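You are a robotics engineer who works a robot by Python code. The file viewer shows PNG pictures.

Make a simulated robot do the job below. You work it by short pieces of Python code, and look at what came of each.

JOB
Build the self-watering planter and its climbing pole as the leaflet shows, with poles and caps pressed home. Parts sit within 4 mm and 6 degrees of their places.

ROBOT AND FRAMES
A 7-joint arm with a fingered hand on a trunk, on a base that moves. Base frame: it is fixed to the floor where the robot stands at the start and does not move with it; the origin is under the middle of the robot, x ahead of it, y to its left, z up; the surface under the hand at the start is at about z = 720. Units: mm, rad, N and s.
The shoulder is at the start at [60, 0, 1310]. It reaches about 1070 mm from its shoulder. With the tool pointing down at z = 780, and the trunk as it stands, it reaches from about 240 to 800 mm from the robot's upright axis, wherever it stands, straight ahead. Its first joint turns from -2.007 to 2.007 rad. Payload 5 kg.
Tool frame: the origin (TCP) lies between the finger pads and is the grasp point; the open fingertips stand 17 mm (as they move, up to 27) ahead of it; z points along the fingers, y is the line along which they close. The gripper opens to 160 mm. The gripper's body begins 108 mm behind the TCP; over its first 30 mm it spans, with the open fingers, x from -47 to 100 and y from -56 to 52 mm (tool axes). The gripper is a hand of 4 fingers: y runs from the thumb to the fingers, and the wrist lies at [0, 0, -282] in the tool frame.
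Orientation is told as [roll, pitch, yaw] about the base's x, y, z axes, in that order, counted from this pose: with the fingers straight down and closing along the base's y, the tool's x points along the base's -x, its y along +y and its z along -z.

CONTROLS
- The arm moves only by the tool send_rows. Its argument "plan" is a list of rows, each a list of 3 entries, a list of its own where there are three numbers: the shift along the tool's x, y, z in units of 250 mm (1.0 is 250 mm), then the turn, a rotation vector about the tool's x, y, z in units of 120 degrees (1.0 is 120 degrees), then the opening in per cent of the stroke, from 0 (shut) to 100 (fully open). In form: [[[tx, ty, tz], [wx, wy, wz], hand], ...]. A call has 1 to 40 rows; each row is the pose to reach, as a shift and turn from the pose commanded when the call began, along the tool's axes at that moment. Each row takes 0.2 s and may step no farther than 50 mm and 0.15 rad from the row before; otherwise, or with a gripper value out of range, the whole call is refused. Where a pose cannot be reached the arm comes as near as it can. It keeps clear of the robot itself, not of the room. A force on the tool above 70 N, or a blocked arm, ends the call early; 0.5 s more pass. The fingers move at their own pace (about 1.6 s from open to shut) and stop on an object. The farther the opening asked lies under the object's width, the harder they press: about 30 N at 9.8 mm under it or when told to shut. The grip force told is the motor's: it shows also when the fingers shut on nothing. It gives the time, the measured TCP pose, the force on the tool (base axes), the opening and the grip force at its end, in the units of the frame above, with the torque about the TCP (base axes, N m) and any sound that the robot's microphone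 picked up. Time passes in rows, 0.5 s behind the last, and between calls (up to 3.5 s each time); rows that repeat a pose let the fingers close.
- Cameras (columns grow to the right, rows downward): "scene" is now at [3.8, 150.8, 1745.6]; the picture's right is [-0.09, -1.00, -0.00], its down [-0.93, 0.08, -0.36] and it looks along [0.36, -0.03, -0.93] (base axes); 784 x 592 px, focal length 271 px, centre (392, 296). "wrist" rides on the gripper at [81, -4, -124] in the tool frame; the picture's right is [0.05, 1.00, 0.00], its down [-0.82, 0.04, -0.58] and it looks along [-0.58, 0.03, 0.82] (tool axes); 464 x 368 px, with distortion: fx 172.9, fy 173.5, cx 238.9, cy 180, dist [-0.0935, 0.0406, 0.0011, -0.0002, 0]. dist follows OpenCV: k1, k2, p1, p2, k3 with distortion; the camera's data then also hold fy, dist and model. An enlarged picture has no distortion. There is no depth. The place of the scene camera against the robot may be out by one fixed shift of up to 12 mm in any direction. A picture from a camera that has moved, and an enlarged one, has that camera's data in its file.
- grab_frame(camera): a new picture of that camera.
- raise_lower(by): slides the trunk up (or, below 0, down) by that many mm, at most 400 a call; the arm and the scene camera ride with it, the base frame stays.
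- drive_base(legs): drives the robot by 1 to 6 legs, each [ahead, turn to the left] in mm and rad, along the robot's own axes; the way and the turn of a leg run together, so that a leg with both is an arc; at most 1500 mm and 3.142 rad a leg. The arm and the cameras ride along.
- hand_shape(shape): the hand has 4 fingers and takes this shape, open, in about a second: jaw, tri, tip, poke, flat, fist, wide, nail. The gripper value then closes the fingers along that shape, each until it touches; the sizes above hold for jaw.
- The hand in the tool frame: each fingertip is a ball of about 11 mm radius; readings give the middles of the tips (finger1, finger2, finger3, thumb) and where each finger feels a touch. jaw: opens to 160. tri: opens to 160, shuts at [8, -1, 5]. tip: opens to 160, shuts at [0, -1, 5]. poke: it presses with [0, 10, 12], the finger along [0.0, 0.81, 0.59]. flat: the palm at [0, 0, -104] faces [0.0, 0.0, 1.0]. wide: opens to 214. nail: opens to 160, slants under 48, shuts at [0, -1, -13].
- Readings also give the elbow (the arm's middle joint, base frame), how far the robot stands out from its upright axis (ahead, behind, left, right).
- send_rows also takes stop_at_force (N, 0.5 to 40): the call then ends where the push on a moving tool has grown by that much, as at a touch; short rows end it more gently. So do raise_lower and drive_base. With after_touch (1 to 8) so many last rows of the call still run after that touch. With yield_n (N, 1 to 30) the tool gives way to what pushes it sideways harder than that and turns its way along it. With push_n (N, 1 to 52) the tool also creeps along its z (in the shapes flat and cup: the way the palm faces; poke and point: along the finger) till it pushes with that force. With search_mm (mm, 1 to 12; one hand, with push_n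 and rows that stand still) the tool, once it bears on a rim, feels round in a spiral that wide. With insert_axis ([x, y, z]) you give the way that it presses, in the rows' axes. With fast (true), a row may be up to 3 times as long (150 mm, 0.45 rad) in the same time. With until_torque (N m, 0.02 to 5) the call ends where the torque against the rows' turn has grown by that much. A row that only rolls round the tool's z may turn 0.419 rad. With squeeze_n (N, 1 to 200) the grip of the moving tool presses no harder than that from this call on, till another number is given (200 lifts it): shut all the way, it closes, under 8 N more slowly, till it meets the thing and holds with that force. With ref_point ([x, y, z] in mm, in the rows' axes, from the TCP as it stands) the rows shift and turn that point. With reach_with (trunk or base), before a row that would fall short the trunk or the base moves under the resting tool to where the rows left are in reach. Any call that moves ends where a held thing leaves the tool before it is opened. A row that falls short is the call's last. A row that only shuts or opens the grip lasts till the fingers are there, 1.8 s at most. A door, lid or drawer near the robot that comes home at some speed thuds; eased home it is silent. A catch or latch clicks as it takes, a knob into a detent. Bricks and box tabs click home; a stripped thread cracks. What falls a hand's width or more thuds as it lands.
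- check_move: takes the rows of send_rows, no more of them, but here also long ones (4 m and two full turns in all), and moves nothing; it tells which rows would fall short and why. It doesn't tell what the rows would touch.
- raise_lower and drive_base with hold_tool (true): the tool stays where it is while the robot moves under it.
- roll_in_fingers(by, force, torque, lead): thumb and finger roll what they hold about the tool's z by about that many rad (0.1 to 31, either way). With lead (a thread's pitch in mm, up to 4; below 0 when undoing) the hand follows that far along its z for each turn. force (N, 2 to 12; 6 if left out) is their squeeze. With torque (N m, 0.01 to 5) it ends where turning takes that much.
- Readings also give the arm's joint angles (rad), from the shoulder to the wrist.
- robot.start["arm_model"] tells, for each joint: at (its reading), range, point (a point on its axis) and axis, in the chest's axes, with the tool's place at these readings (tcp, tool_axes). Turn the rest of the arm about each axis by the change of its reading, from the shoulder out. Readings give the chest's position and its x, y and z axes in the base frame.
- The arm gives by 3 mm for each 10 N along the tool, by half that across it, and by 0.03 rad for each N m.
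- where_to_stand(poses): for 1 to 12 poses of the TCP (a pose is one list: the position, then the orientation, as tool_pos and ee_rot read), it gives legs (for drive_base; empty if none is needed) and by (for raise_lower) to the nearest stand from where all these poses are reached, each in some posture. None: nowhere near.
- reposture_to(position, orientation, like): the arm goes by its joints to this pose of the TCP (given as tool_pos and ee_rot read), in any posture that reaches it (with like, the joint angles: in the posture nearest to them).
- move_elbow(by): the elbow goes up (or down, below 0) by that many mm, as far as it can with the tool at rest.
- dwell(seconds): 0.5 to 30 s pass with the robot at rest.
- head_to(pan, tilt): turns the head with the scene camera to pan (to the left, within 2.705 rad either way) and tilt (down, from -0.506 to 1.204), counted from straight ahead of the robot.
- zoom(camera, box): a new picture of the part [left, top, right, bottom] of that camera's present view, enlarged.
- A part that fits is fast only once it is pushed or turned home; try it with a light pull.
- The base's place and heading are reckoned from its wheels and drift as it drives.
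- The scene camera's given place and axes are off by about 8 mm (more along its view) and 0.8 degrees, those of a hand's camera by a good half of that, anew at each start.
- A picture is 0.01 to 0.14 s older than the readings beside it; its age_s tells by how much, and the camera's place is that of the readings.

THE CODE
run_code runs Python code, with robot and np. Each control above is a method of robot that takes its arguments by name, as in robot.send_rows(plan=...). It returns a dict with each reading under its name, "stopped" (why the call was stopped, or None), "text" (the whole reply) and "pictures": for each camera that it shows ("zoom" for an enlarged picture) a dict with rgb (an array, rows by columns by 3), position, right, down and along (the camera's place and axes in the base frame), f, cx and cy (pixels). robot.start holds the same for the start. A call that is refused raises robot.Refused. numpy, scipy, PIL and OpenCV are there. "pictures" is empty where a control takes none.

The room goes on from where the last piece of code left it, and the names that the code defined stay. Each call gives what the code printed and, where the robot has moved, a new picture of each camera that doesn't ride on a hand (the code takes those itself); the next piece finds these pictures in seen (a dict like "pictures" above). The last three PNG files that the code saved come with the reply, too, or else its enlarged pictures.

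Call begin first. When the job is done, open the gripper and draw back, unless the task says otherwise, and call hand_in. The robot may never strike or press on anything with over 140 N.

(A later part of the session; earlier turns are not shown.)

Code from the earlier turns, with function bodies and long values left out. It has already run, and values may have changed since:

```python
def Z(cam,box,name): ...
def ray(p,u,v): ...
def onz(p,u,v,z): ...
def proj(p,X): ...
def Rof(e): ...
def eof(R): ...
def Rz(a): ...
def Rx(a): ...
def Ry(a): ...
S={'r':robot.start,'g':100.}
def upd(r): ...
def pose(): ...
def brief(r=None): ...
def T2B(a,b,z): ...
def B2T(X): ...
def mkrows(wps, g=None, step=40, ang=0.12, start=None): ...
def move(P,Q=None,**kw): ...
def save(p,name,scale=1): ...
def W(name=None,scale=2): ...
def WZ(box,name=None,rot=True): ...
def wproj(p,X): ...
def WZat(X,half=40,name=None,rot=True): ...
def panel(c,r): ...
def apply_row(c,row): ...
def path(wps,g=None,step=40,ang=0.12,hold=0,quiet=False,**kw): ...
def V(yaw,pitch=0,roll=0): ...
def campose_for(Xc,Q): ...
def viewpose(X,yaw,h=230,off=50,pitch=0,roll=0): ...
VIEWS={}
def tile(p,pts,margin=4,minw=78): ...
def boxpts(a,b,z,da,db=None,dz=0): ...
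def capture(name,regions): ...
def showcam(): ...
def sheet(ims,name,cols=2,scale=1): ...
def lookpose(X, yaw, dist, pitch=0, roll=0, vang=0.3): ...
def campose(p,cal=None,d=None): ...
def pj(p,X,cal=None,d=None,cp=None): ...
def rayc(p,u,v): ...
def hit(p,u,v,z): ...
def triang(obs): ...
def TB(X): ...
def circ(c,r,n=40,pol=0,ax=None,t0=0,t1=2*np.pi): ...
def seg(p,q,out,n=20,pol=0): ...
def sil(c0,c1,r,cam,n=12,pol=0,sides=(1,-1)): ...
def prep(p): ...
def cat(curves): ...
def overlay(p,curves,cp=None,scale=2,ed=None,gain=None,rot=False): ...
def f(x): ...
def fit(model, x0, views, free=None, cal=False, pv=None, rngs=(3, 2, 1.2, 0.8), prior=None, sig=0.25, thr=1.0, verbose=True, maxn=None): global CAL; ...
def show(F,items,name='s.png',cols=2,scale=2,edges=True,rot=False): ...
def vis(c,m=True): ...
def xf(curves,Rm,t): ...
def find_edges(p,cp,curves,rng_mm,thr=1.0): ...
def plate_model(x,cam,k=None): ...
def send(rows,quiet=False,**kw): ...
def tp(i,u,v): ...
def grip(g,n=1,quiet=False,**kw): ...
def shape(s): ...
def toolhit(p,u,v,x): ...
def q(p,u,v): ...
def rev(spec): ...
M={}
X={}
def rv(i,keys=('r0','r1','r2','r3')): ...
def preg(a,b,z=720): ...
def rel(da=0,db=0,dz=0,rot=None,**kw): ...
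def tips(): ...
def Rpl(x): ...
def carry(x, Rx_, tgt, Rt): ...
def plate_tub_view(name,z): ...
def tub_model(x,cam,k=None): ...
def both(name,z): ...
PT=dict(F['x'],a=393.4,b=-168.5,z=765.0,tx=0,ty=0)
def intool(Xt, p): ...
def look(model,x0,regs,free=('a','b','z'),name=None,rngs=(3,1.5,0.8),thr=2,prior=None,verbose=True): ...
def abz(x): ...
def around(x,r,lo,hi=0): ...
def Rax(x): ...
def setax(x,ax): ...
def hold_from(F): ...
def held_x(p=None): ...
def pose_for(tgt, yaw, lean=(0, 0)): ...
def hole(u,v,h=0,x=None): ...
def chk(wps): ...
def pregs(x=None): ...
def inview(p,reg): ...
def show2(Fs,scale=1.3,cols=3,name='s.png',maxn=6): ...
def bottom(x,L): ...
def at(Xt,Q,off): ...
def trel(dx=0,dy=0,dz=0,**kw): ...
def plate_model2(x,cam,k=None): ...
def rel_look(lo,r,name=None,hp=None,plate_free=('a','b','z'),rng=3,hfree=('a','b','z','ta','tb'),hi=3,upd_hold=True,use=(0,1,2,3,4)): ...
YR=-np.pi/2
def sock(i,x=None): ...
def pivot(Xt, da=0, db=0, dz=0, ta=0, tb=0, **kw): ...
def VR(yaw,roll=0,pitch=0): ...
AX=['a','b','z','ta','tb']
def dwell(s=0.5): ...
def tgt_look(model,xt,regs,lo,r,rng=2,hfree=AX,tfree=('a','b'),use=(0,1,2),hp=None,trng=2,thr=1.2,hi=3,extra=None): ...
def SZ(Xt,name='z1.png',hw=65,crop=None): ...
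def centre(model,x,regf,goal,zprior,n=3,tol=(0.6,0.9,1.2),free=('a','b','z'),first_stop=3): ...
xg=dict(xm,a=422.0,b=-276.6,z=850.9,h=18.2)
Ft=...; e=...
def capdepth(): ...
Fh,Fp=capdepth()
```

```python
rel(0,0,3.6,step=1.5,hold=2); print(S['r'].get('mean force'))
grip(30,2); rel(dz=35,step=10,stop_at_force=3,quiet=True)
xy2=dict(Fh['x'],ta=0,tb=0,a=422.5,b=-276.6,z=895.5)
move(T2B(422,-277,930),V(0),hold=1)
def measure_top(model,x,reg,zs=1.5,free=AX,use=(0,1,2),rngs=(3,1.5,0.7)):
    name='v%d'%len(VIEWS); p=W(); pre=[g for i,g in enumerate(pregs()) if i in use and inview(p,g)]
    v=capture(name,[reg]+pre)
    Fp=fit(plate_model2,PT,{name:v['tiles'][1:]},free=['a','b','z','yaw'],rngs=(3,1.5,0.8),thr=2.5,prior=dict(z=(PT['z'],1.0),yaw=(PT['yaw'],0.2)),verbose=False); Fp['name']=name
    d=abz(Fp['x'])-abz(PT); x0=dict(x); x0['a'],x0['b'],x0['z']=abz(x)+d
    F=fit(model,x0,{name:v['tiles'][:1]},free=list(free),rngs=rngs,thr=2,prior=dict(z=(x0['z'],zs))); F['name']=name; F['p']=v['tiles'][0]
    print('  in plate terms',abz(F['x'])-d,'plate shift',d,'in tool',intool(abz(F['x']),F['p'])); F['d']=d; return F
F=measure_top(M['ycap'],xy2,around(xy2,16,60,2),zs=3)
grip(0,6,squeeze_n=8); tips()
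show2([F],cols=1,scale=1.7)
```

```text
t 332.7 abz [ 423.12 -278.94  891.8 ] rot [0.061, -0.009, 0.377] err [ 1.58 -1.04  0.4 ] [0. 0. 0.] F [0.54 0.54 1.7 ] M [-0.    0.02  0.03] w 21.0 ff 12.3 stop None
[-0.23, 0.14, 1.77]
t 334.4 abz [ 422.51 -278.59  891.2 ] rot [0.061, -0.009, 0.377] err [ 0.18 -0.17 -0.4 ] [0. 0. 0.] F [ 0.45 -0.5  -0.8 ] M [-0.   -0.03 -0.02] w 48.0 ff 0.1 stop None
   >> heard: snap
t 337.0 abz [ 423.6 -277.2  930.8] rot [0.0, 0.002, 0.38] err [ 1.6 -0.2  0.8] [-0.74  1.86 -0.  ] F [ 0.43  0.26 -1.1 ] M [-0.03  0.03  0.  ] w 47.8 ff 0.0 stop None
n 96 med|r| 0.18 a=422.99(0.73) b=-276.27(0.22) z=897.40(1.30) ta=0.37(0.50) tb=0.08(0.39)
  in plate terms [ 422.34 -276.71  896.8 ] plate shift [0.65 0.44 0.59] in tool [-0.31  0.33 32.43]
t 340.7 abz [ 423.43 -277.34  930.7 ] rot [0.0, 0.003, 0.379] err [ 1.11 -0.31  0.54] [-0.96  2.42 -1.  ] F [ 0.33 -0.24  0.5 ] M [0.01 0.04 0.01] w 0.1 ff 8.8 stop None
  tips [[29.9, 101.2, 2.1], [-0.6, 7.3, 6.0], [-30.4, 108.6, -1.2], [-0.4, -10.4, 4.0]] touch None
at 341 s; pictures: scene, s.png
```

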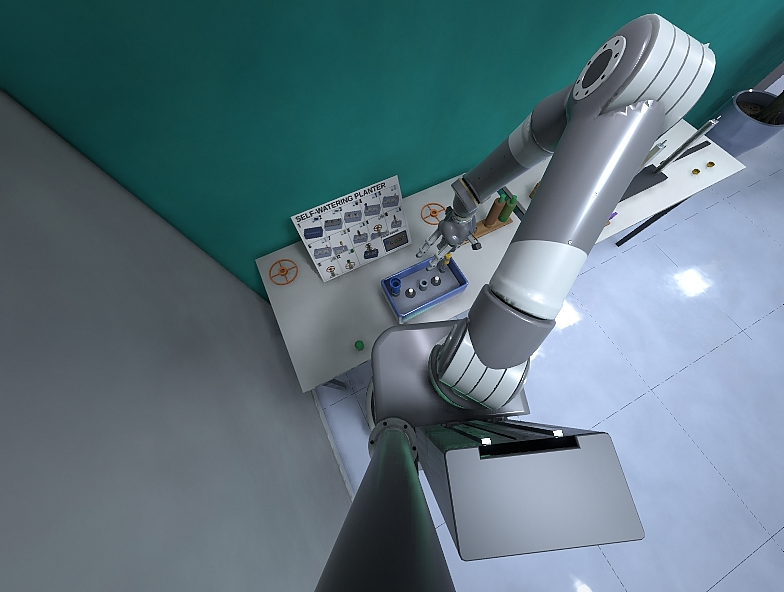

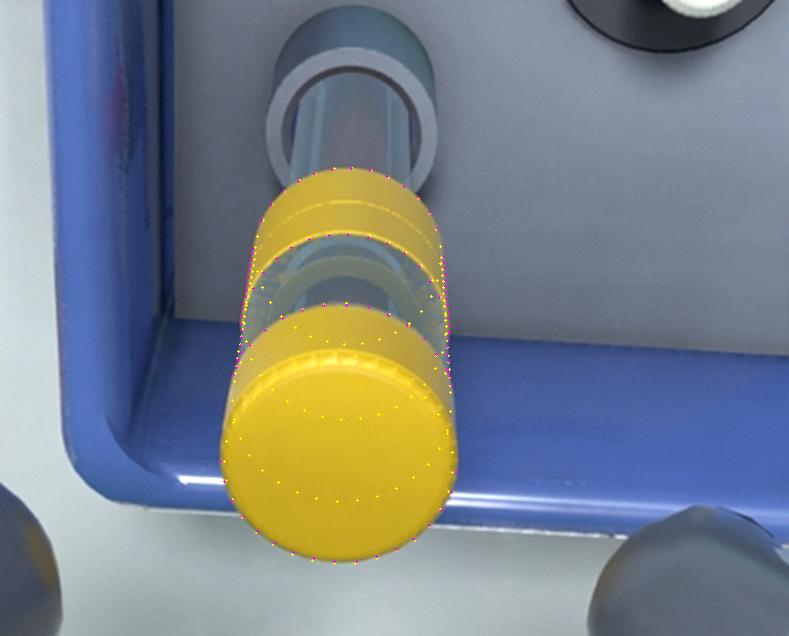

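```python
def press_pose(Xt,yaw,gap):
    ft=np.array(S['r']['fingertips']); f2,th=ft[1],ft[3]; roll=np.arctan2(f2[2]-th[2],f2[1]-th[1])
    return at(np.array(Xt)+[0,0,11+gap],VR(yaw,np.clip(roll,0.05,0.12)),(f2+th)/2)
top=B2T(S['cmd'][0]+S['cmd'][1]@intool(abz(F['x']),F['p'])); top[2]=896
move(*press_pose(top,0,10),step=10,hold=1)
r=rel(dz=-18,step=1.2,hold=1,stop_at_force=2.5); tips()
def press(steps,dz=-1.5,fmax=18):
    for i in range(steps):
        r=rel(dz=dz,step=0.8,hold=3,quiet=True); f=B2T(r['mean force'])
        print('   z %.1f'%r['tool_pos'][2],'F',f,'tips',r['fingertips'][1],r['fingertips'][3],r.get('heard',''))
        if f[2]>fmax or np.hypot(f[0],f[1])>5: return i+1
    return steps
n=press(6,fmax=16)
p=W(); v=capture('pr0',[boxpts(422,-276.6,835,22,22,75)]); sheet([overlay(v['tiles'][0],None,scale=1.7)],'s.png',1)
rel(dz=n*1.5+25,step=5)
```

```text
t 341.8 abz [ 422.04 -274.1   921.7 ] rot [0.117, -0.001, 0.379] err [-0.29  1.7  -0.44] [ 4.53  0.73 -1.  ] F [-1.11 -0.09 -0.9 ] M [-0.    0.02  0.  ] w 0.1 ff 8.2 stop None
t 343.8 abz [ 421.31 -275.1   916.2 ] rot [0.115, -0.003, 0.379] err [-0.95  0.36 12.15] [ 2.51 -2.01 -0.8 ] F [ 0.02 -0.76 -0.1 ] M [-0.02  0.01 -0.01] w 0.1 ff 8.2 stop stopped in row 8: the force on the tool changed by as much as was asked; the commanded pose now lies on the row's line, as far along as the tool got
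   >> stopped in row 8: the force on the tool changed by as much as was asked; the commanded pose now lies on the row's line, as far along as the tool got
  tips [[30.0, 94.9, 5.2], [-0.6, 7.3, 6.0], [-29.7, 106.5, 0.2], [-0.4, -10.4, 4.0]] touch None
   z 916.1 F [-0.02  0.12  3.09] tips [-0.6, 7.3, 6.0] [-0.4, -10.4, 4.0] 
   z 915.8 F [-0.59 -0.23  8.07] tips [-0.5, 8.2, 5.4] [0.4, -10.5, 2.9] 
   z 915.3 F [-0.31 -0.22 10.52] tips [-0.5, 8.2, 5.4] [0.4, -10.5, 2.9] 
   z 915.0 F [-0.66 -0.62 13.45] tips [-0.5, 8.2, 5.4] [0.4, -10.5, 2.9] 
   z 914.8 F [-0.52 -1.07 16.14] tips [-0.5, 8.2, 5.4] [0.0, -8.8, 2.2] 
t 351.2 abz [ 422.21 -276.1   941.  ] rot [0.113, -0.003, 0.38] err [ 0.89 -1.   -0.2 ] [-1.86 -0.74  0.99] F [ 0.39 -0.37  0.  ] M [-0.01 -0.01 -0.01] w 0.1 ff 7.7 stop None
at 351 s; pictures: scene, s.png
```

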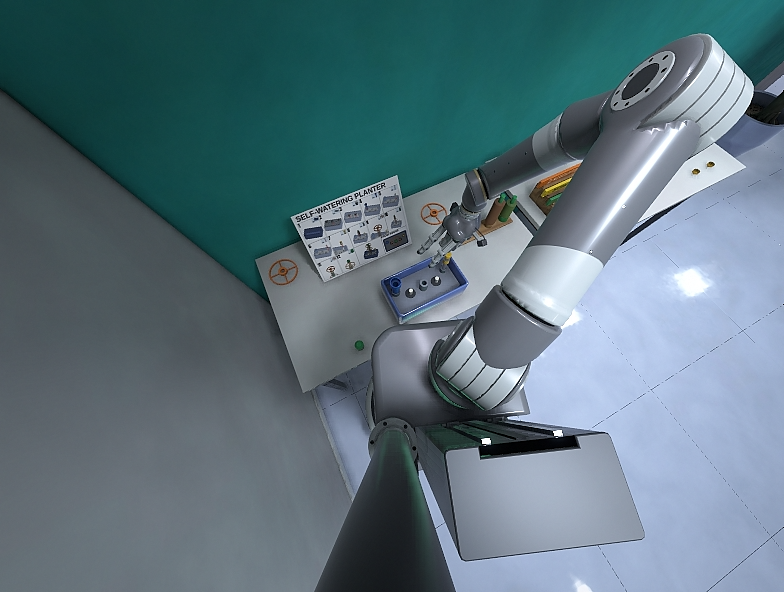

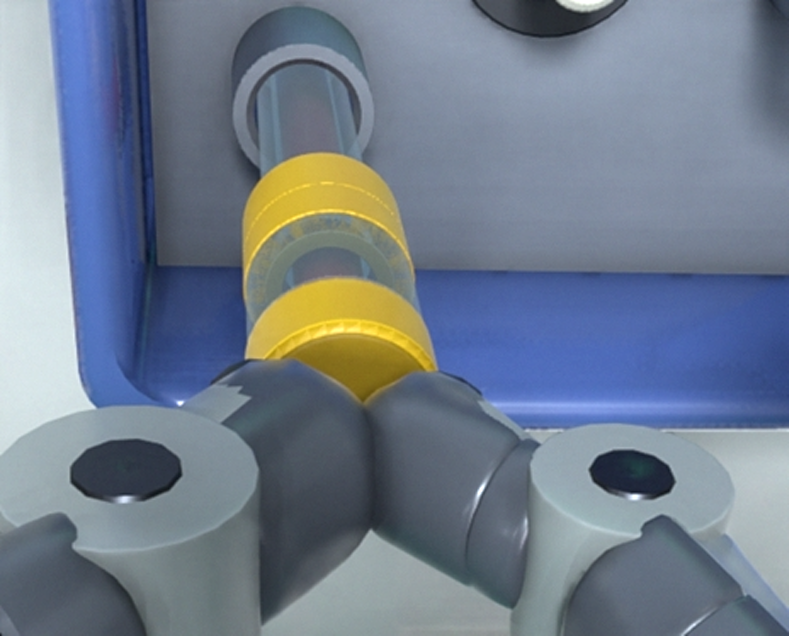

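```python
grip(45,1,quiet=True)
def multi(model,x0,poses,regf,free=AX,use=(0,1,2),rngs=(3,1.5,0.8),prior=None):
    ks=[]
    for P,Q in poses:
        move(P,Q,hold=1,quiet=True,ang=0.13); name='v%d'%len(VIEWS); p=W(); capture(name,[regf(x0)]+[g for i,g in enumerate(pregs()) if i in use and inview(p,g)]); ks.append(name)
    return multifit(model,x0,ks,free,rngs,prior)
def multifit(model,x0,ks,free=AX,rngs=(3,1.5,0.8),prior=None,idx=0,skip=1):
    # register every view on the plate first, then fit the part
    vs={}
    for k in ks:
        T_=VIEWS[k]['tiles']
        Fp=fit(plate_model2,PT,{k:T_[skip:]},free=['a','b','z'],rngs=(3,1.5,0.8),thr=2.5,prior=dict(a=(PT['a'],1),b=(PT['b'],1),z=(PT['z'],1.0)),verbose=False)
        d=abz(Fp['x'])-abz(PT); print('   view shift',d)
        t=dict(T_[idx]); t['position']=np.array(t['position'])-TB(d); vs[k]=[t]
    F=fit(model,x0,vs,free=list(free),rngs=rngs,thr=2,prior=prior,pv=(0.25,0.001)); F['ks']=ks; return F
def showm(F,cols=3,scale=1.3): show(F,[(k,0) for k in F['ks']],cols=cols,scale=scale)
xy2=dict(xy2,a=422.3,b=-276.7,z=896.5)
F=multi(M['ycap'],xy2,[(T2B(422,-277,945),V(0)),(T2B(422,-245,930),VR(-1.3,0,-0.2)),(T2B(385,-277,925),VR(0,0,-0.3))],lambda x:around(x,16,60,2))
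showm(F)
```

```text
view shift [0.81 1.37 0.66]
   view shift [ 2.06 -0.31 -0.83]
   view shift [0.79 1.13 0.56]
n 283 med|r| 0.19 a=422.73(0.32) b=-276.62(0.27) z=896.40(0.43) ta=0.51(0.27) tb=0.03(0.27)
at 359 s; pictures: scene, s.png
```

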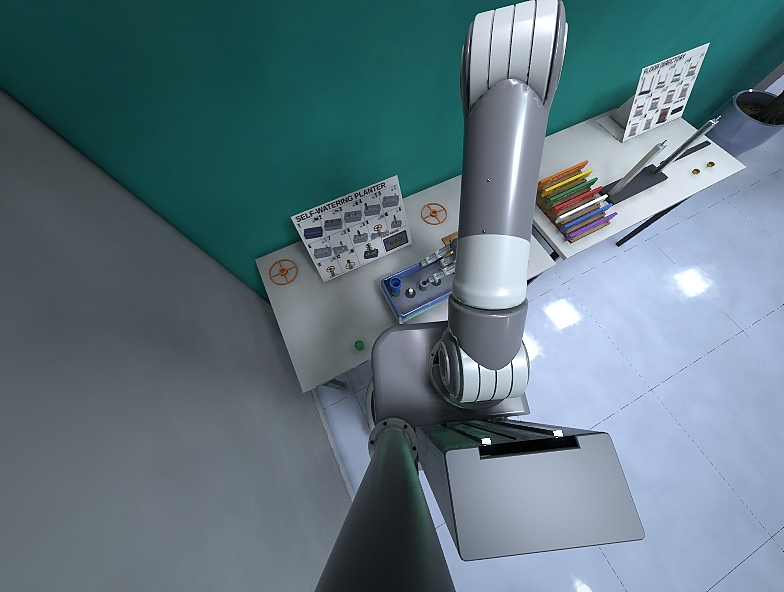

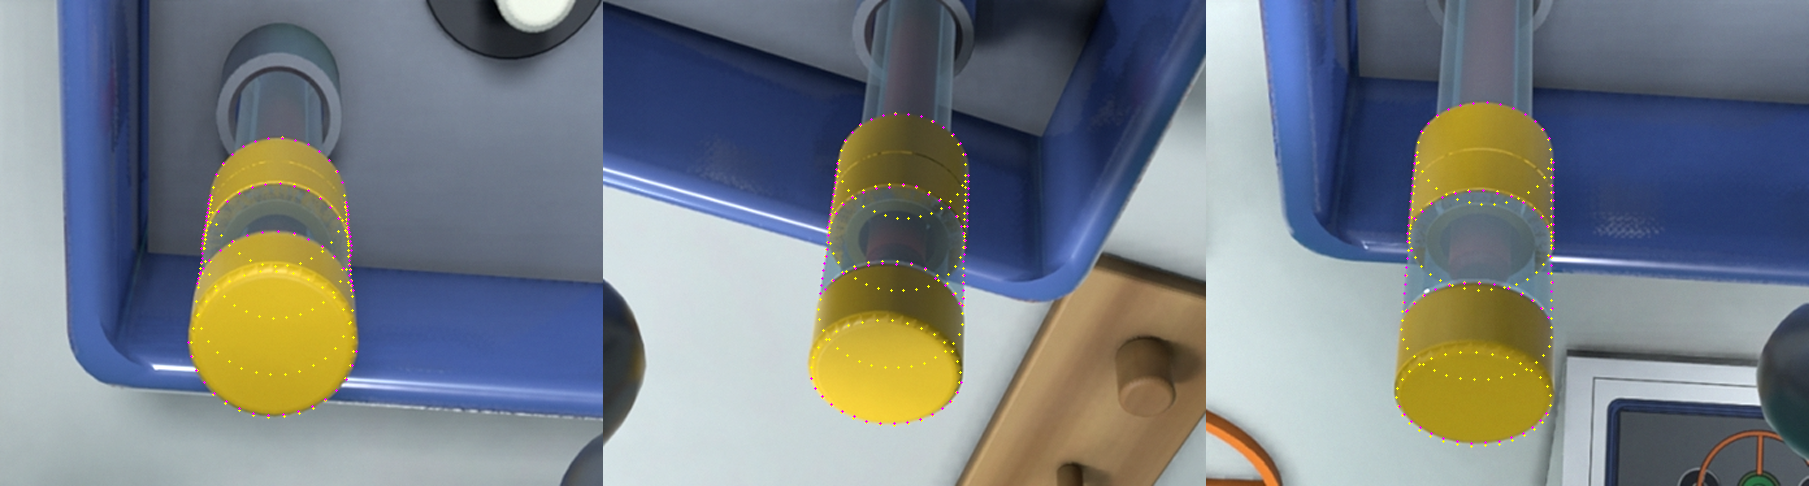

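```python
print(B2T(pose()[0]), S['r']['shape'], S['r']['width'])
X['ycap_set']=dict(F['x'])
path([(T2B(390,-280,960),VR(0,0,-0.15)),(T2B(430,-380,990),V(-0.7))],step=25,hold=1)
shape('tri'); grip(44,1,quiet=True)
xp_=dict(X['brown'],a=538.5,b=-595.0,ta=0,tb=0)
Qg=VR(YR,0.025)
chk([at(abz(xp_),Qg,[8,0,70]),at(abz(xp_),Qg,[8,0,-44])])
path([at(abz(xp_),Qg,[8,0,70]),at(abz(xp_),Qg,[8,0,25])],step=25,hold=1); print(S['r']['joint angles'])
F=look(M['pole'],xp_,[around(xp_,26,162,2)],free=AX,rngs=(4,2,1,0.7),prior=dict(z=(919.6,1)))
print('in tool',intool(abz(F['x']),F['p'])); show2([F],cols=1,scale=1.7)
```

```text
[ 385.38 -276.9   925.1 ] tip 72.0
t 361.1 abz [ 429.58 -380.05  990.2 ] rot [-0.001, 0.003, -0.318] err [-0.42 -0.05  0.2 ] [-0.01  3.16  2.  ] F [ 0.5  -0.09  0.3 ] M [ 0.02 -0.03 -0.05] w 72.0 ff 0.2 stop None
every row is in reach
fingertips at the last pose, as now bent (base frame): [[756.0, -315.0, 871.0], [767.0, -343.0, 871.0], [852.0, -341.0, 894.0], [679.0, -378.0, 871.0]]
t 367.6 abz [ 537.82 -603.22  943.8 ] rot [0.02, -0.002, -1.19] err [-0.06 -0.22 -0.76] [-3.71  3.9   0.79] F [-0.54 -0.54 -0.9 ] M [-0.01 -0.01 -0.04] w 70.6 ff 0.0 stop None
[0.239, 1.421, -0.791, 0.742, -1.864, -1.412, 2.377]
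n 88 med|r| 0.11 a=537.37(0.15) b=-594.65(0.46) z=919.37(0.71) ta=0.07(0.11) tb=-0.04(0.22)
in tool [ 8.2  -1.16 23.51]
at 368 s; pictures: scene, s.png
```

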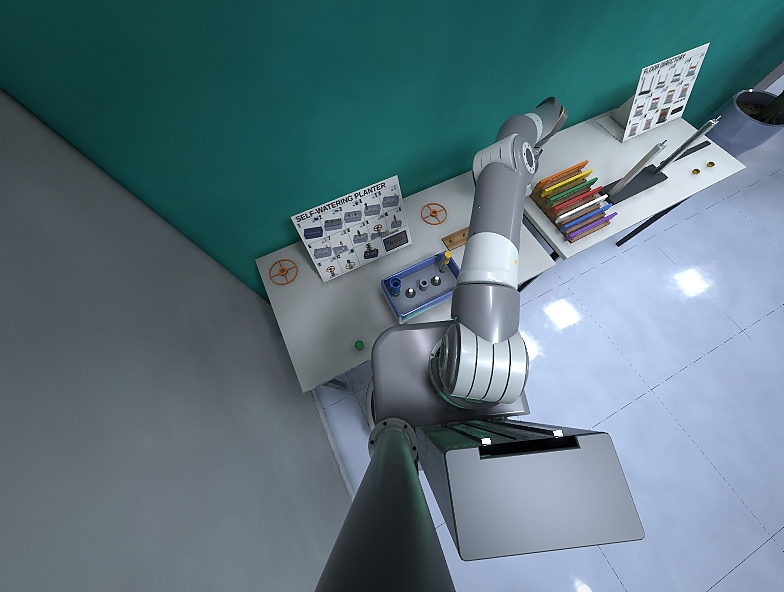

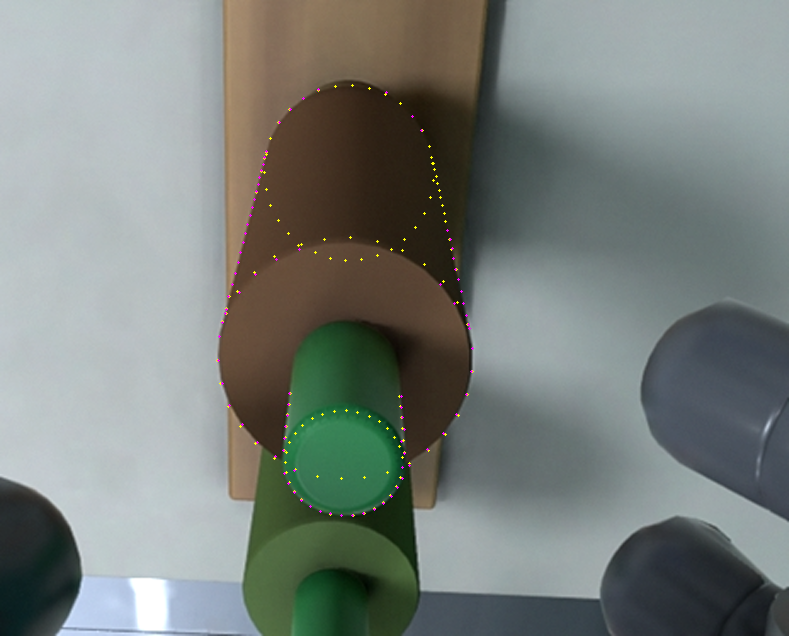

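```python
print(S['r']['elbow'])
F,d=centre(M['pole'],F['x'],lambda x:around(x,30,162,2),np.array([7.8,1.3,-43.5]),919.6,tol=(0.9,0.9,1.5),first_stop=4)
if d is not None and abs(d[0])<1.5 and abs(d[1])<1.5:
    grip(0,9,squeeze_n=20); tips()
    F=look(M['pole'],F['x'],[around(F['x'],30,162,2)],free=AX,rngs=(4,2,1,0.7),prior=dict(z=(F['x']['z'],0.7))); hold_from(F)
show2([F],cols=1,scale=1.7)
```

```text
[431.4, -116.1, 1344.2]
n 87 med|r| 0.10 a=537.33(0.09) b=-594.62(0.26) z=919.42(0.49)
in tool [ 8.24 -1.2  23.46]
t 370.7 abz [ 537.34 -602.27  878.1 ] rot [0.02, -0.002, -1.19] err [0.36 0.36 0.69] [-2.97  3.12  0.63] F [ 0.54  0.   -0.5 ] M [-0.   -0.03 -0.02] w 70.6 ff 0.0 stop None
n 82 med|r| 0.07 a=537.00(0.10) b=-595.02(0.23) z=919.25(0.41)
in tool [  7.52   1.34 -43.84]
t 373.9 abz [ 537.21 -602.33  878.1 ] rot [0.022, -0.003, -1.191] err [0.16 0.23 0.55] [-2.56  0.27 -0.49] F [ 0.32 -0.56 -0.3 ] M [-0.02 -0.    0.02] w 33.6 ff 14.0 stop None
  tips [[30.6, 19.6, 6.2], [0.4, 29.2, 5.2], [-30.2, 101.2, 2.5], [-0.4, -30.0, 4.4]] touch [[22.9, 15.0, 5.9], [0.6, 20.8, 5.4], None, [3.0, -20.6, 4.1]]
n 86 med|r| 0.10 a=537.14(0.18) b=-595.37(0.41) z=918.74(0.51) ta=0.34(0.11) tb=-0.12(0.17)
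  held: ref in tool [  7.27   1.58 -43.39] axis in tool (deg) [ 0.27 -1.57]
at 374 s; pictures: scene, s.png
```

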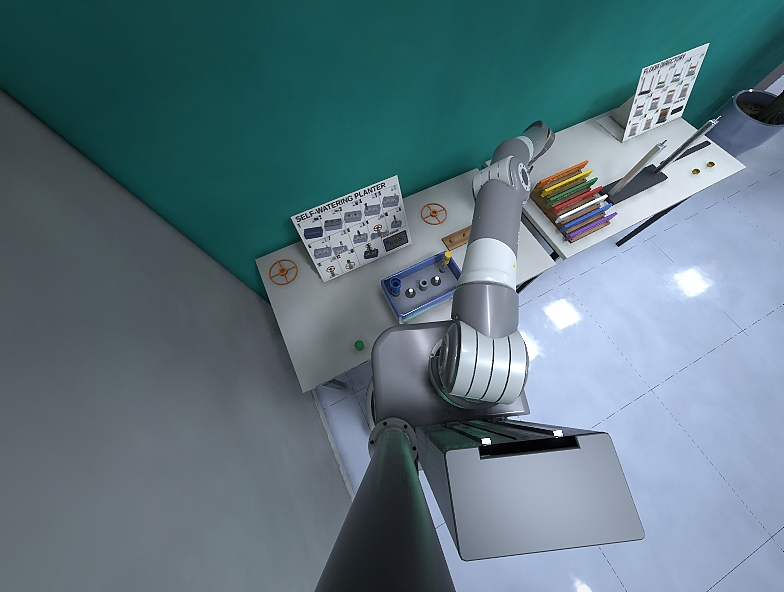

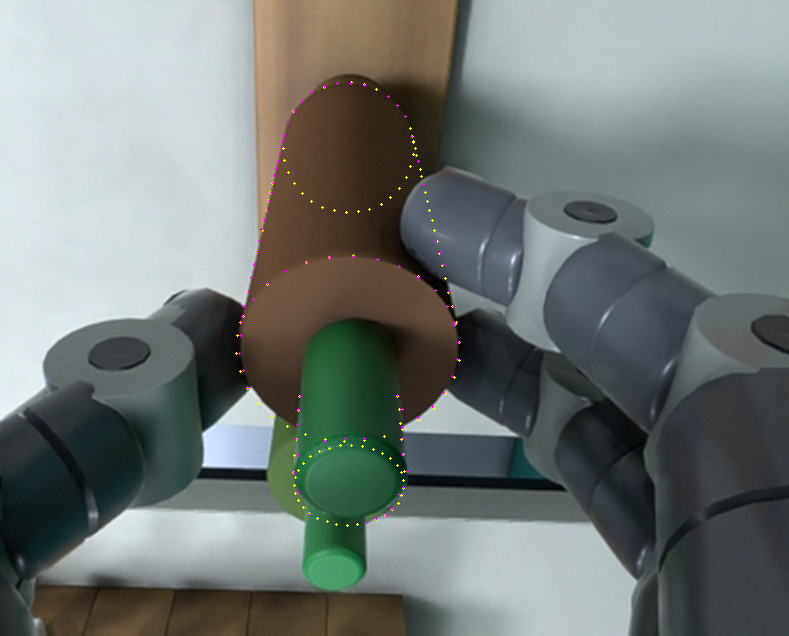

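```python
grip(0,3,quiet=True)
r=rel(dz=42,step=4,hold=1,stop_at_force=6); tips()
assert not r['stopped']
rel(dz=100,step=20,hold=2); print(S['r'].get('mean force'))
M['pole2']=rev(lambda x:[('r',-1.6,x['r'],'far'),('c',-x['H']+3,-4,x['r'],8),('r',-x['H'],x['r'],'near'),('r',-x['H'],x['R'],'all'),('c',-x['L']+3,-x['H']-3,x['R'],20),('r',-x['L'],x['R'],'near')])
xh=held_x(W()); F=look(M['pole2'],xh,[around(xh,28,162,2)],free=AX+['H','r'],rngs=(3,2,1,0.7),prior=dict(z=(xh['z'],0.7),H=(36.6,0.7),r=(8.8,0.1))); hold_from(F); tips()
show2([F],cols=1,scale=1.7)
LP=159.4+29.6; YW=0
S0=sock(0); print(S0)
WP=[pose_for([535,-450,1062],-1.2),pose_for([525,-250,1062],-0.6),pose_for([470,-169,1062],-0.2),pose_for(S0+[0,0,LP+60],YW),pose_for(S0+[0,0,LP+15],YW)]
chk(WP+[pose_for(S0+[0,0,155],YW)])
```

```text
t 377.3 abz [ 538.   -602.75  919.3 ] rot [0.022, -0.003, -1.191] err [ 0.88 -0.27 -0.45] [-1.64  0.17 -0.31] F [0.22 0.02 0.  ] M [-0.03  0.02  0.02] w 32.9 ff 20.0 stop None
  tips [[30.6, 19.6, 6.2], [-0.1, 30.3, 5.4], [-30.5, 95.8, 4.8], [0.6, -28.5, 3.5]] touch [[24.0, 14.6, 5.4], [0.9, 22.2, 6.4], None, [2.7, -19.6, 4.2]]
t 378.9 abz [ 536.97 -603.2  1019.  ] rot [0.022, -0.003, -1.191] err [-0.33 -0.66 -0.66] [-1.31  0.14 -0.25] F [ 0.69 -0.17 -0.2 ] M [ 0.04 -0.01 -0.02] w 32.9 ff 19.7 stop None
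[-0.26, 0.15, -0.32]
n 114 med|r| 0.13 a=538.00(0.16) b=-595.84(0.51) z=1062.26(0.47) ta=0.73(0.09) tb=-0.01(0.19) H=36.74(0.45) r=8.80(0.09)
  held: ref in tool [  7.34   2.38 -42.73] axis in tool (deg) [ 0.14 -1.89]
  tips [[30.6, 19.6, 6.2], [-0.1, 30.3, 5.4], [-30.5, 95.8, 4.8], [0.6, -28.5, 3.5]] touch [[23.7, 15.0, 6.5], [1.1, 21.4, 6.2], None, [1.9, -19.9, 3.4]]
[ 393.2  -169.3   809.47]
every row is in reach
fingertips at the last pose, as now bent (base frame): [[400.0, -2.0, 916.0], [424.0, 18.0, 917.0], [428.0, 90.0, 921.0], [446.0, -37.0, 917.0]]
at 379 s; pictures: scene, s.png
```

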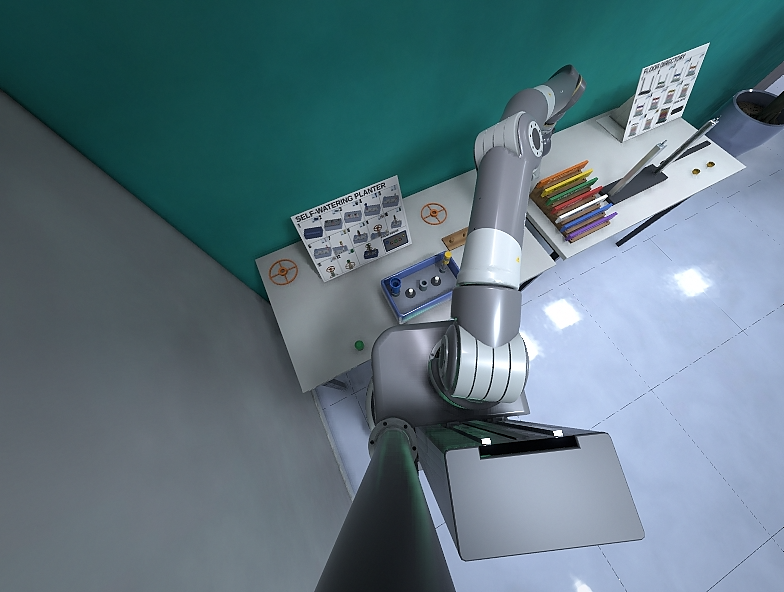

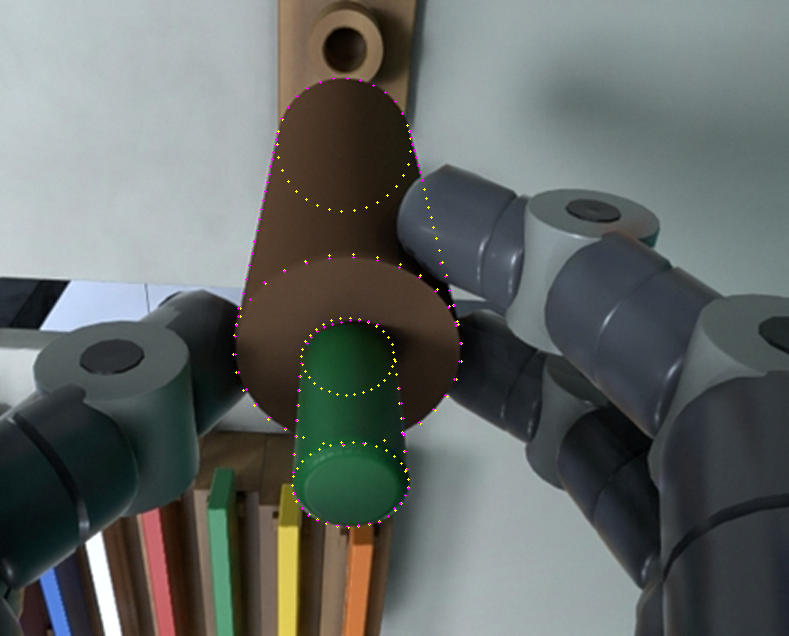

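```python
WP=[pose_for([535,-450,1062],-1.2),pose_for([525,-250,1062],-0.6),pose_for([470,-169,1062],-0.2),pose_for(S0+[0,0,LP+60],YW)]
path(WP,step=25,ang=0.08); print(S['r']['joint angles'],S['r']['elbow'])
move(*pose_for(S0+[0,0,LP+25],YW),step=12,hold=2); print(S['r']['joint angles']); tips()
def plate_model2(x,cam,k=None):
    cs=plate_model(dict(x,noedge=1),cam,k)
    cs=[c if i not in x.get('hide',()) else vis(c,False) for i,c in enumerate(cs)]
    Rm=Rpl(x); t=abz(x); cl=Rm.T@(cam-t); ex=[]
    # near halves of the sockets' feet, and the sockets' outlines
    for j,(u,v,h,ro) in enumerate(((0,0,x['h0'],x['ro0']),(x['u1'],x['v1'],x['h1'],x['ro1']),(x['u2'],x['v2'],x['h2'],x['ro2']))):
        c=circ((u,v,0),ro,36,1); dd=cl[:2]-c[0][:,:2]; fc=(dd*c[2][:,:2]).sum(1)/np.linalg.norm(dd,axis=1)
        ex.append(vis(c,(fc>0.3)&(j in x.get('feet',()))))
    return cs+xf(ex,Rm,t)
PT['hide']=(0,1,2,3,4,5,8,10); PT['feet']=(0,)
Fh,Fp=rel_look(162,26,use=(0,1,2),plate_free=('a','b','z','yaw'),rng=2)
e=bottom(Fh['x'],LP)-sock(0,Fp['x']); print('bottom - socket',e)
show2([Fh,Fp],cols=2,maxn=4,scale=1.6)
```

```text
t 384.1 abz [ 399.91 -170.17 1015.6 ] rot [0.036, -0.005, 0.376] err [-0.74  0.09 -0.11] [ 3.66 -1.26 -3.95] F [ 0.74  0.24 -0.7 ] M [-0.03 -0.02 -0.01] w 32.2 ff 20.1 stop None
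[-0.627, 0.559, -0.744, 2.337, -2.133, -0.635, 0.552] [263.0, 112.3, 1625.3]
t 385.2 abz [ 399.59 -169.62  980.1 ] rot [0.034, -0.005, 0.382] err [-1.06  0.65 -0.61] [ 1.8  -1.99  2.04] F [-0.33  0.78 -0.4 ] M [-0.01  0.01 -0.01] w 32.2 ff 20.5 stop None
[-0.539, 0.634, -0.641, 2.33, -2.032, -0.562, 0.419]
  tips [[29.5, 19.6, 6.2], [-0.1, 30.3, 5.4], [-30.5, 95.8, 4.8], [0.6, -28.5, 3.5]] touch [[24.1, 14.9, 6.4], [1.7, 21.7, 5.0], None, [2.9, -20.1, 4.3]]
n 118 med|r| 0.18 a=393.17(0.51) b=-168.01(0.16) z=1022.26(0.49) ta=0.31(0.19) tb=0.10(0.10)
n 76 med|r| 0.06 a=394.28(0.14) b=-167.87(0.13) z=764.64(0.40) yaw=-0.60(0.07)
  held: ref in tool [  6.48   2.75 -42.58] axis in tool (deg) [ 0.44 -2.04]
bottom - socket [-2.13 -0.47 24.15]
at 385 s; pictures: scene, s.png
```

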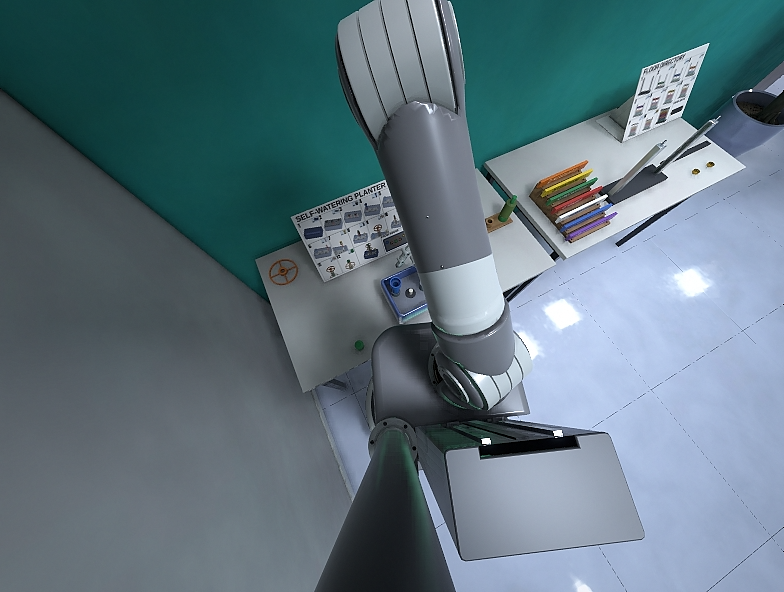

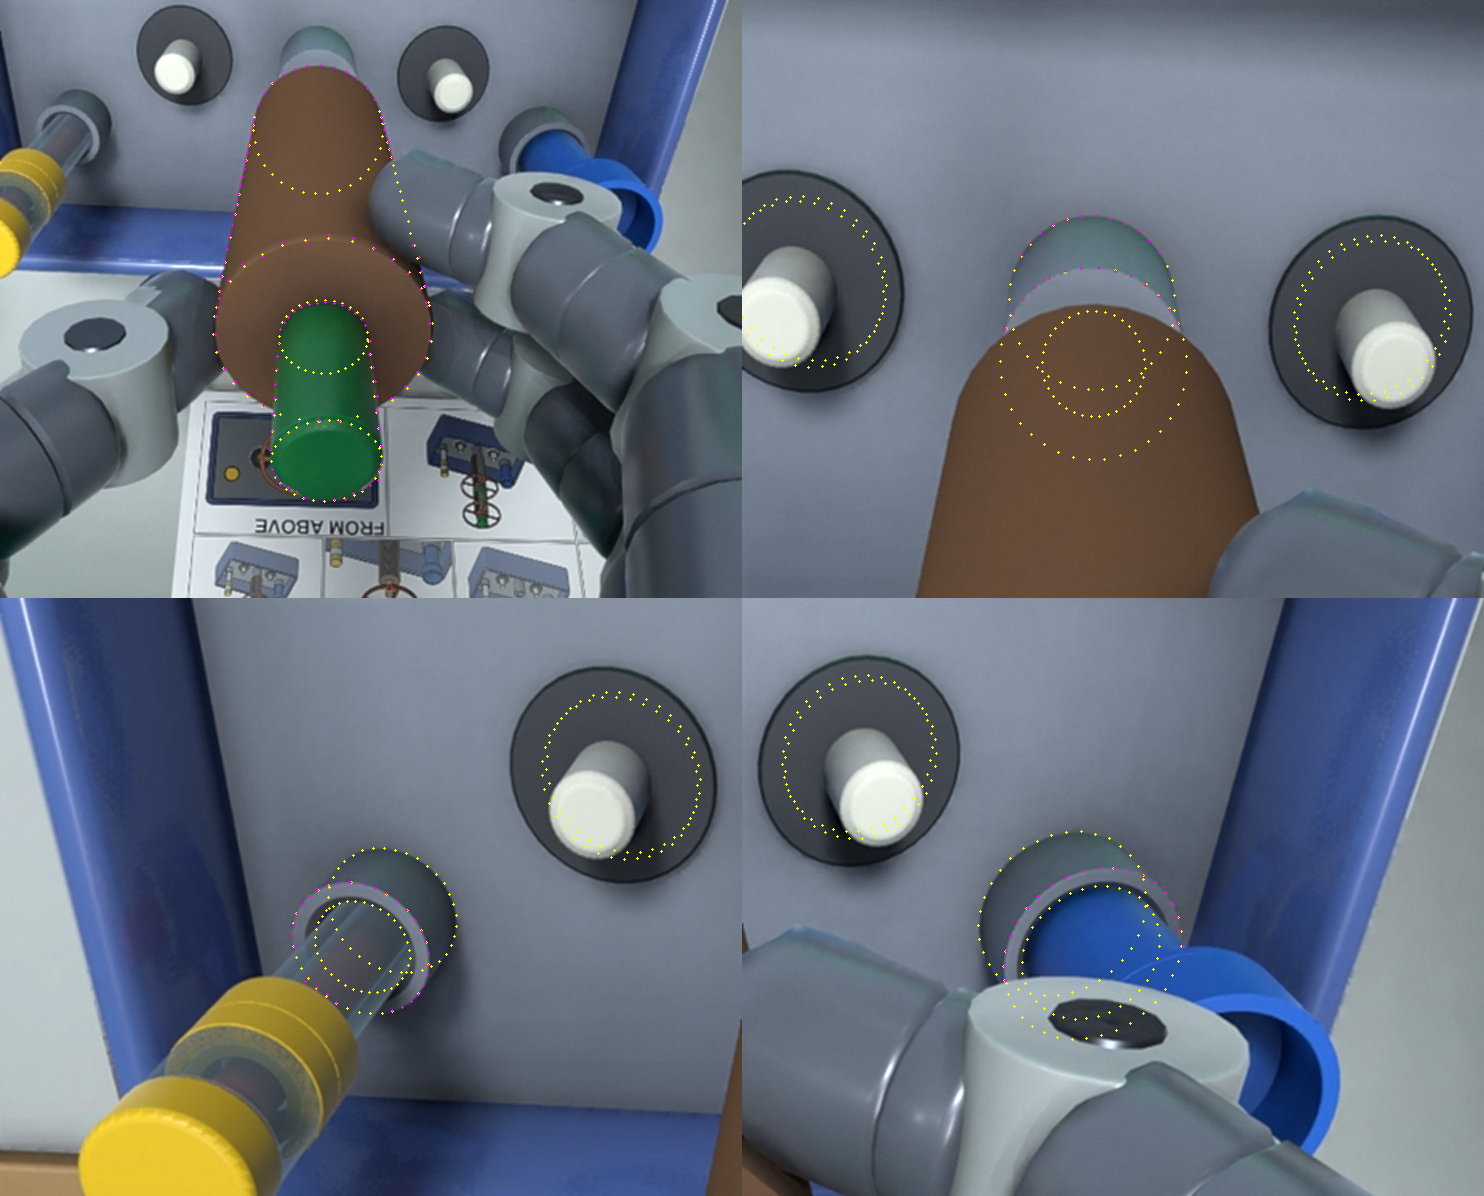

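```python
PT['feet']=(0,1,2)
def polecheck():
    Fh,Fp=rel_look(162,26,use=(0,1,2),plate_free=('a','b','z','yaw'),rng=1.5)
    e=bottom(Fh['x'],LP)-sock(0,Fp['x']); print('bottom - socket',e,'top - socket',abz(Fh['x'])-sock(0,Fp['x'])); return Fh,Fp,e
rel(-e[0],-e[1],-e[2]+12,step=6,quiet=True); rel(dz=-8,step=2.5,hold=2,stop_at_force=2)
Fh,Fp,e=polecheck()
if np.hypot(*e[:2])>0.6:
    rel(-e[0]*0.8,-e[1]*0.8,-0.5,hold=2); Fh,Fp,e=polecheck()
show2([Fh,Fp],cols=2,maxn=2,scale=1.6)
```

```text
t 387.5 abz [ 403.06 -170.36  959.5 ] rot [0.034, -0.003, 0.382] err [ 0.47 -0.63 -1.21] [0.56 0.21 1.31] F [ 0.63 -0.04 -0.8 ] M [-0.04 -0.04  0.02] w 32.3 ff 20.2 stop None
n 114 med|r| 0.11 a=395.54(0.44) b=-169.47(0.14) z=1002.15(0.45) ta=-0.07(0.17) tb=-0.03(0.09)
n 96 med|r| 0.05 a=393.88(0.13) b=-169.17(0.10) z=764.57(0.33) yaw=-0.60(0.06)
  held: ref in tool [  7.3    2.56 -42.65] axis in tool (deg) [ 0.07 -1.95]
bottom - socket [ 1.89 -0.21  4.11] top - socket [  1.65  -0.3  193.11]
t 388.3 abz [ 401.41 -169.91  961.4 ] rot [0.034, -0.003, 0.382] err [ 0.24 -0.22  1.43] [0.45 0.17 1.05] F [ 0.11  1.36 -0.1 ] M [-0.01 -0.01  0.  ] w 32.3 ff 19.8 stop None
n 114 med|r| 0.11 a=394.13(0.44) b=-168.78(0.15) z=1003.13(0.44) ta=-0.10(0.17) tb=0.02(0.09)
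n 94 med|r| 0.09 a=394.68(0.13) b=-168.95(0.11) z=765.98(0.33) yaw=-0.53(0.06)
  held: ref in tool [  7.21   2.51 -42.59] axis in tool (deg) [ 0.09 -1.92]
bottom - socket [-0.23  0.09  3.68] top - socket [ -0.55   0.17 192.68]
at 388 s; pictures: scene, s.png
```

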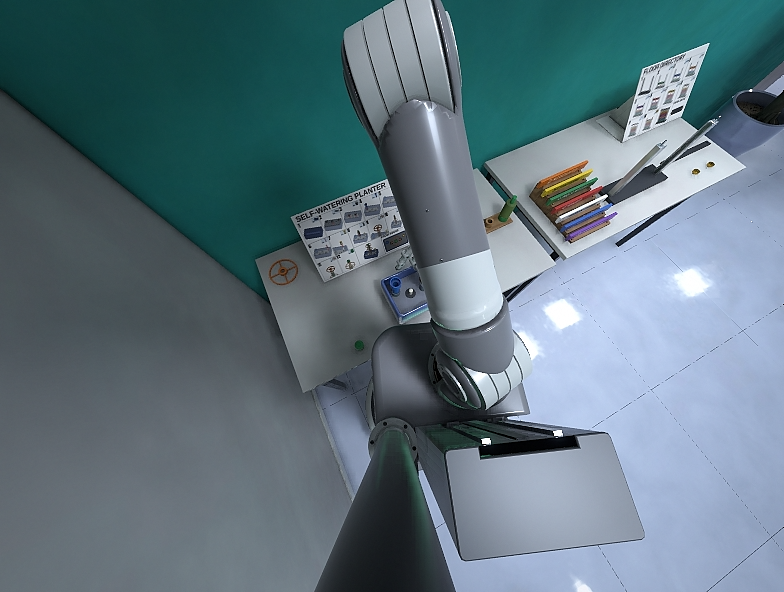

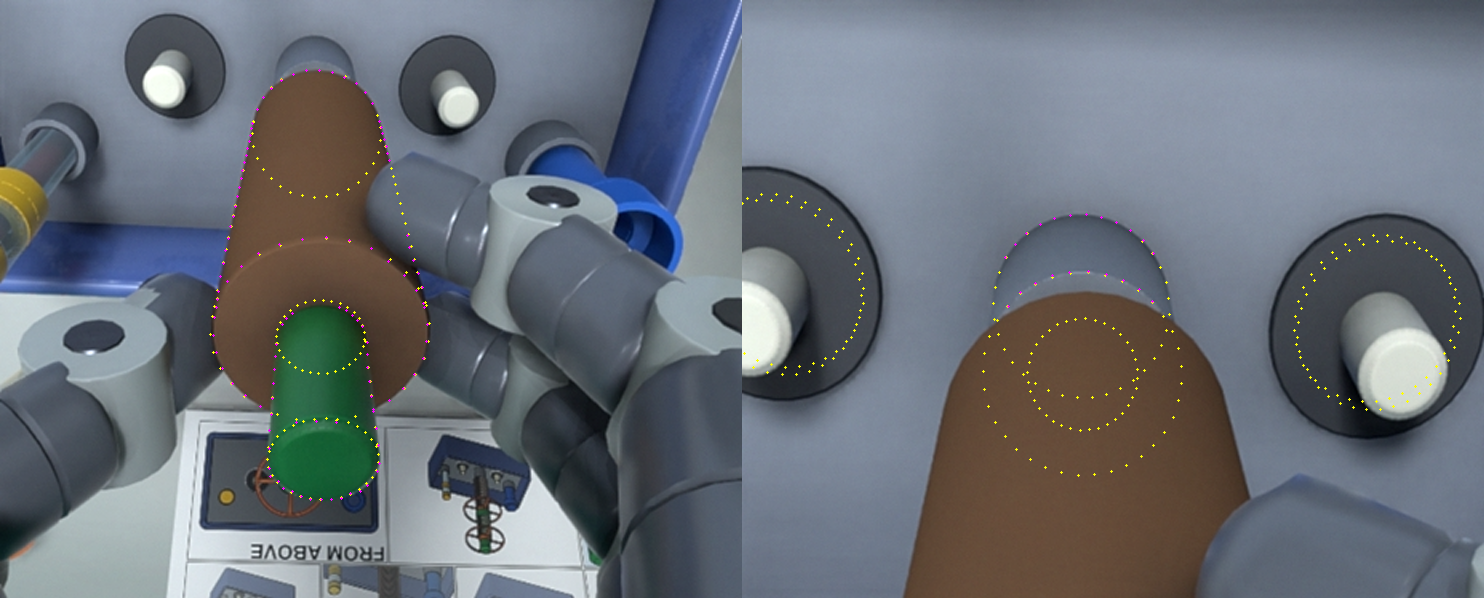

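```python
r=rel(0.1,0,-18,step=1.5,hold=2,stop_at_force=3); tips()
Fh,Fp,e=polecheck()
if not r['stopped']:
    r=rel(0,0,-20,step=1.5,hold=2,stop_at_force=3); tips()
    Fh,Fp,e=polecheck()
show2([Fh,Fp],cols=2,maxn=2,scale=1.6)
```

```text
t 391.5 abz [ 401.21 -170.15  941.6 ] rot [0.034, -0.003, 0.382] err [-0.11 -0.42 -0.65] [0.36 0.13 0.84] F [ 0.04  0.09 -0.1 ] M [-0.02  0.01 -0.04] w 32.3 ff 20.0 stop None
  tips [[29.5, 19.6, 6.2], [-0.1, 30.3, 5.4], [-30.5, 95.8, 4.8], [0.6, -28.5, 3.5]] touch [[23.7, 14.7, 6.4], [0.5, 21.9, 6.0], None, [2.7, -20.6, 3.7]]
n 112 med|r| 0.10 a=392.34(0.44) b=-168.66(0.15) z=984.77(0.45) ta=-0.06(0.17) tb=-0.06(0.09)
n 79 med|r| 0.06 a=392.58(0.14) b=-168.17(0.12) z=765.56(0.34) yaw=-0.59(0.06)
  held: ref in tool [  7.36   2.56 -42.72] axis in tool (deg) [ 0.05 -1.94]
bottom - socket [ -0.05  -0.3  -14.26] top - socket [ -0.24  -0.49 174.74]
t 394.3 abz [ 400.78 -169.34  928.7 ] rot [0.034, -0.003, 0.382] err [-0.52  0.48  6.58] [0.29 0.11 0.67] F [-0.69  0.71 -0.1 ] M [-0.01  0.03  0.  ] w 32.3 ff 20.7 stop stopped in row 11: the force on the tool changed by as much as was asked; the commanded pose now lies on the row's line, as far along as the tool got
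   >> heard: snap
   >> stopped in row 11: the force on the tool changed by as much as was asked; the commanded pose now lies on the row's line, as far along as the tool got
  tips [[29.5, 19.6, 6.2], [-0.1, 30.3, 5.4], [-30.5, 95.8, 4.8], [-0.4, -29.3, 2.7]] touch [[24.0, 16.0, 6.1], [0.6, 22.5, 6.0], None, [2.1, -20.1, 4.3]]
n 113 med|r| 0.10 a=393.48(0.43) b=-167.42(0.14) z=970.64(0.44) ta=-0.07(0.17) tb=0.02(0.09)
n 73 med|r| 0.06 a=393.67(0.15) b=-167.22(0.14) z=765.13(0.35) yaw=-0.52(0.06)
  held: ref in tool [  7.29   2.72 -42.66] axis in tool (deg) [ 0.05 -2.05]
bottom - socket [  0.05  -0.26 -27.96] top - socket [ -0.19  -0.19 161.04]
at 394 s; pictures: scene, s.png
```

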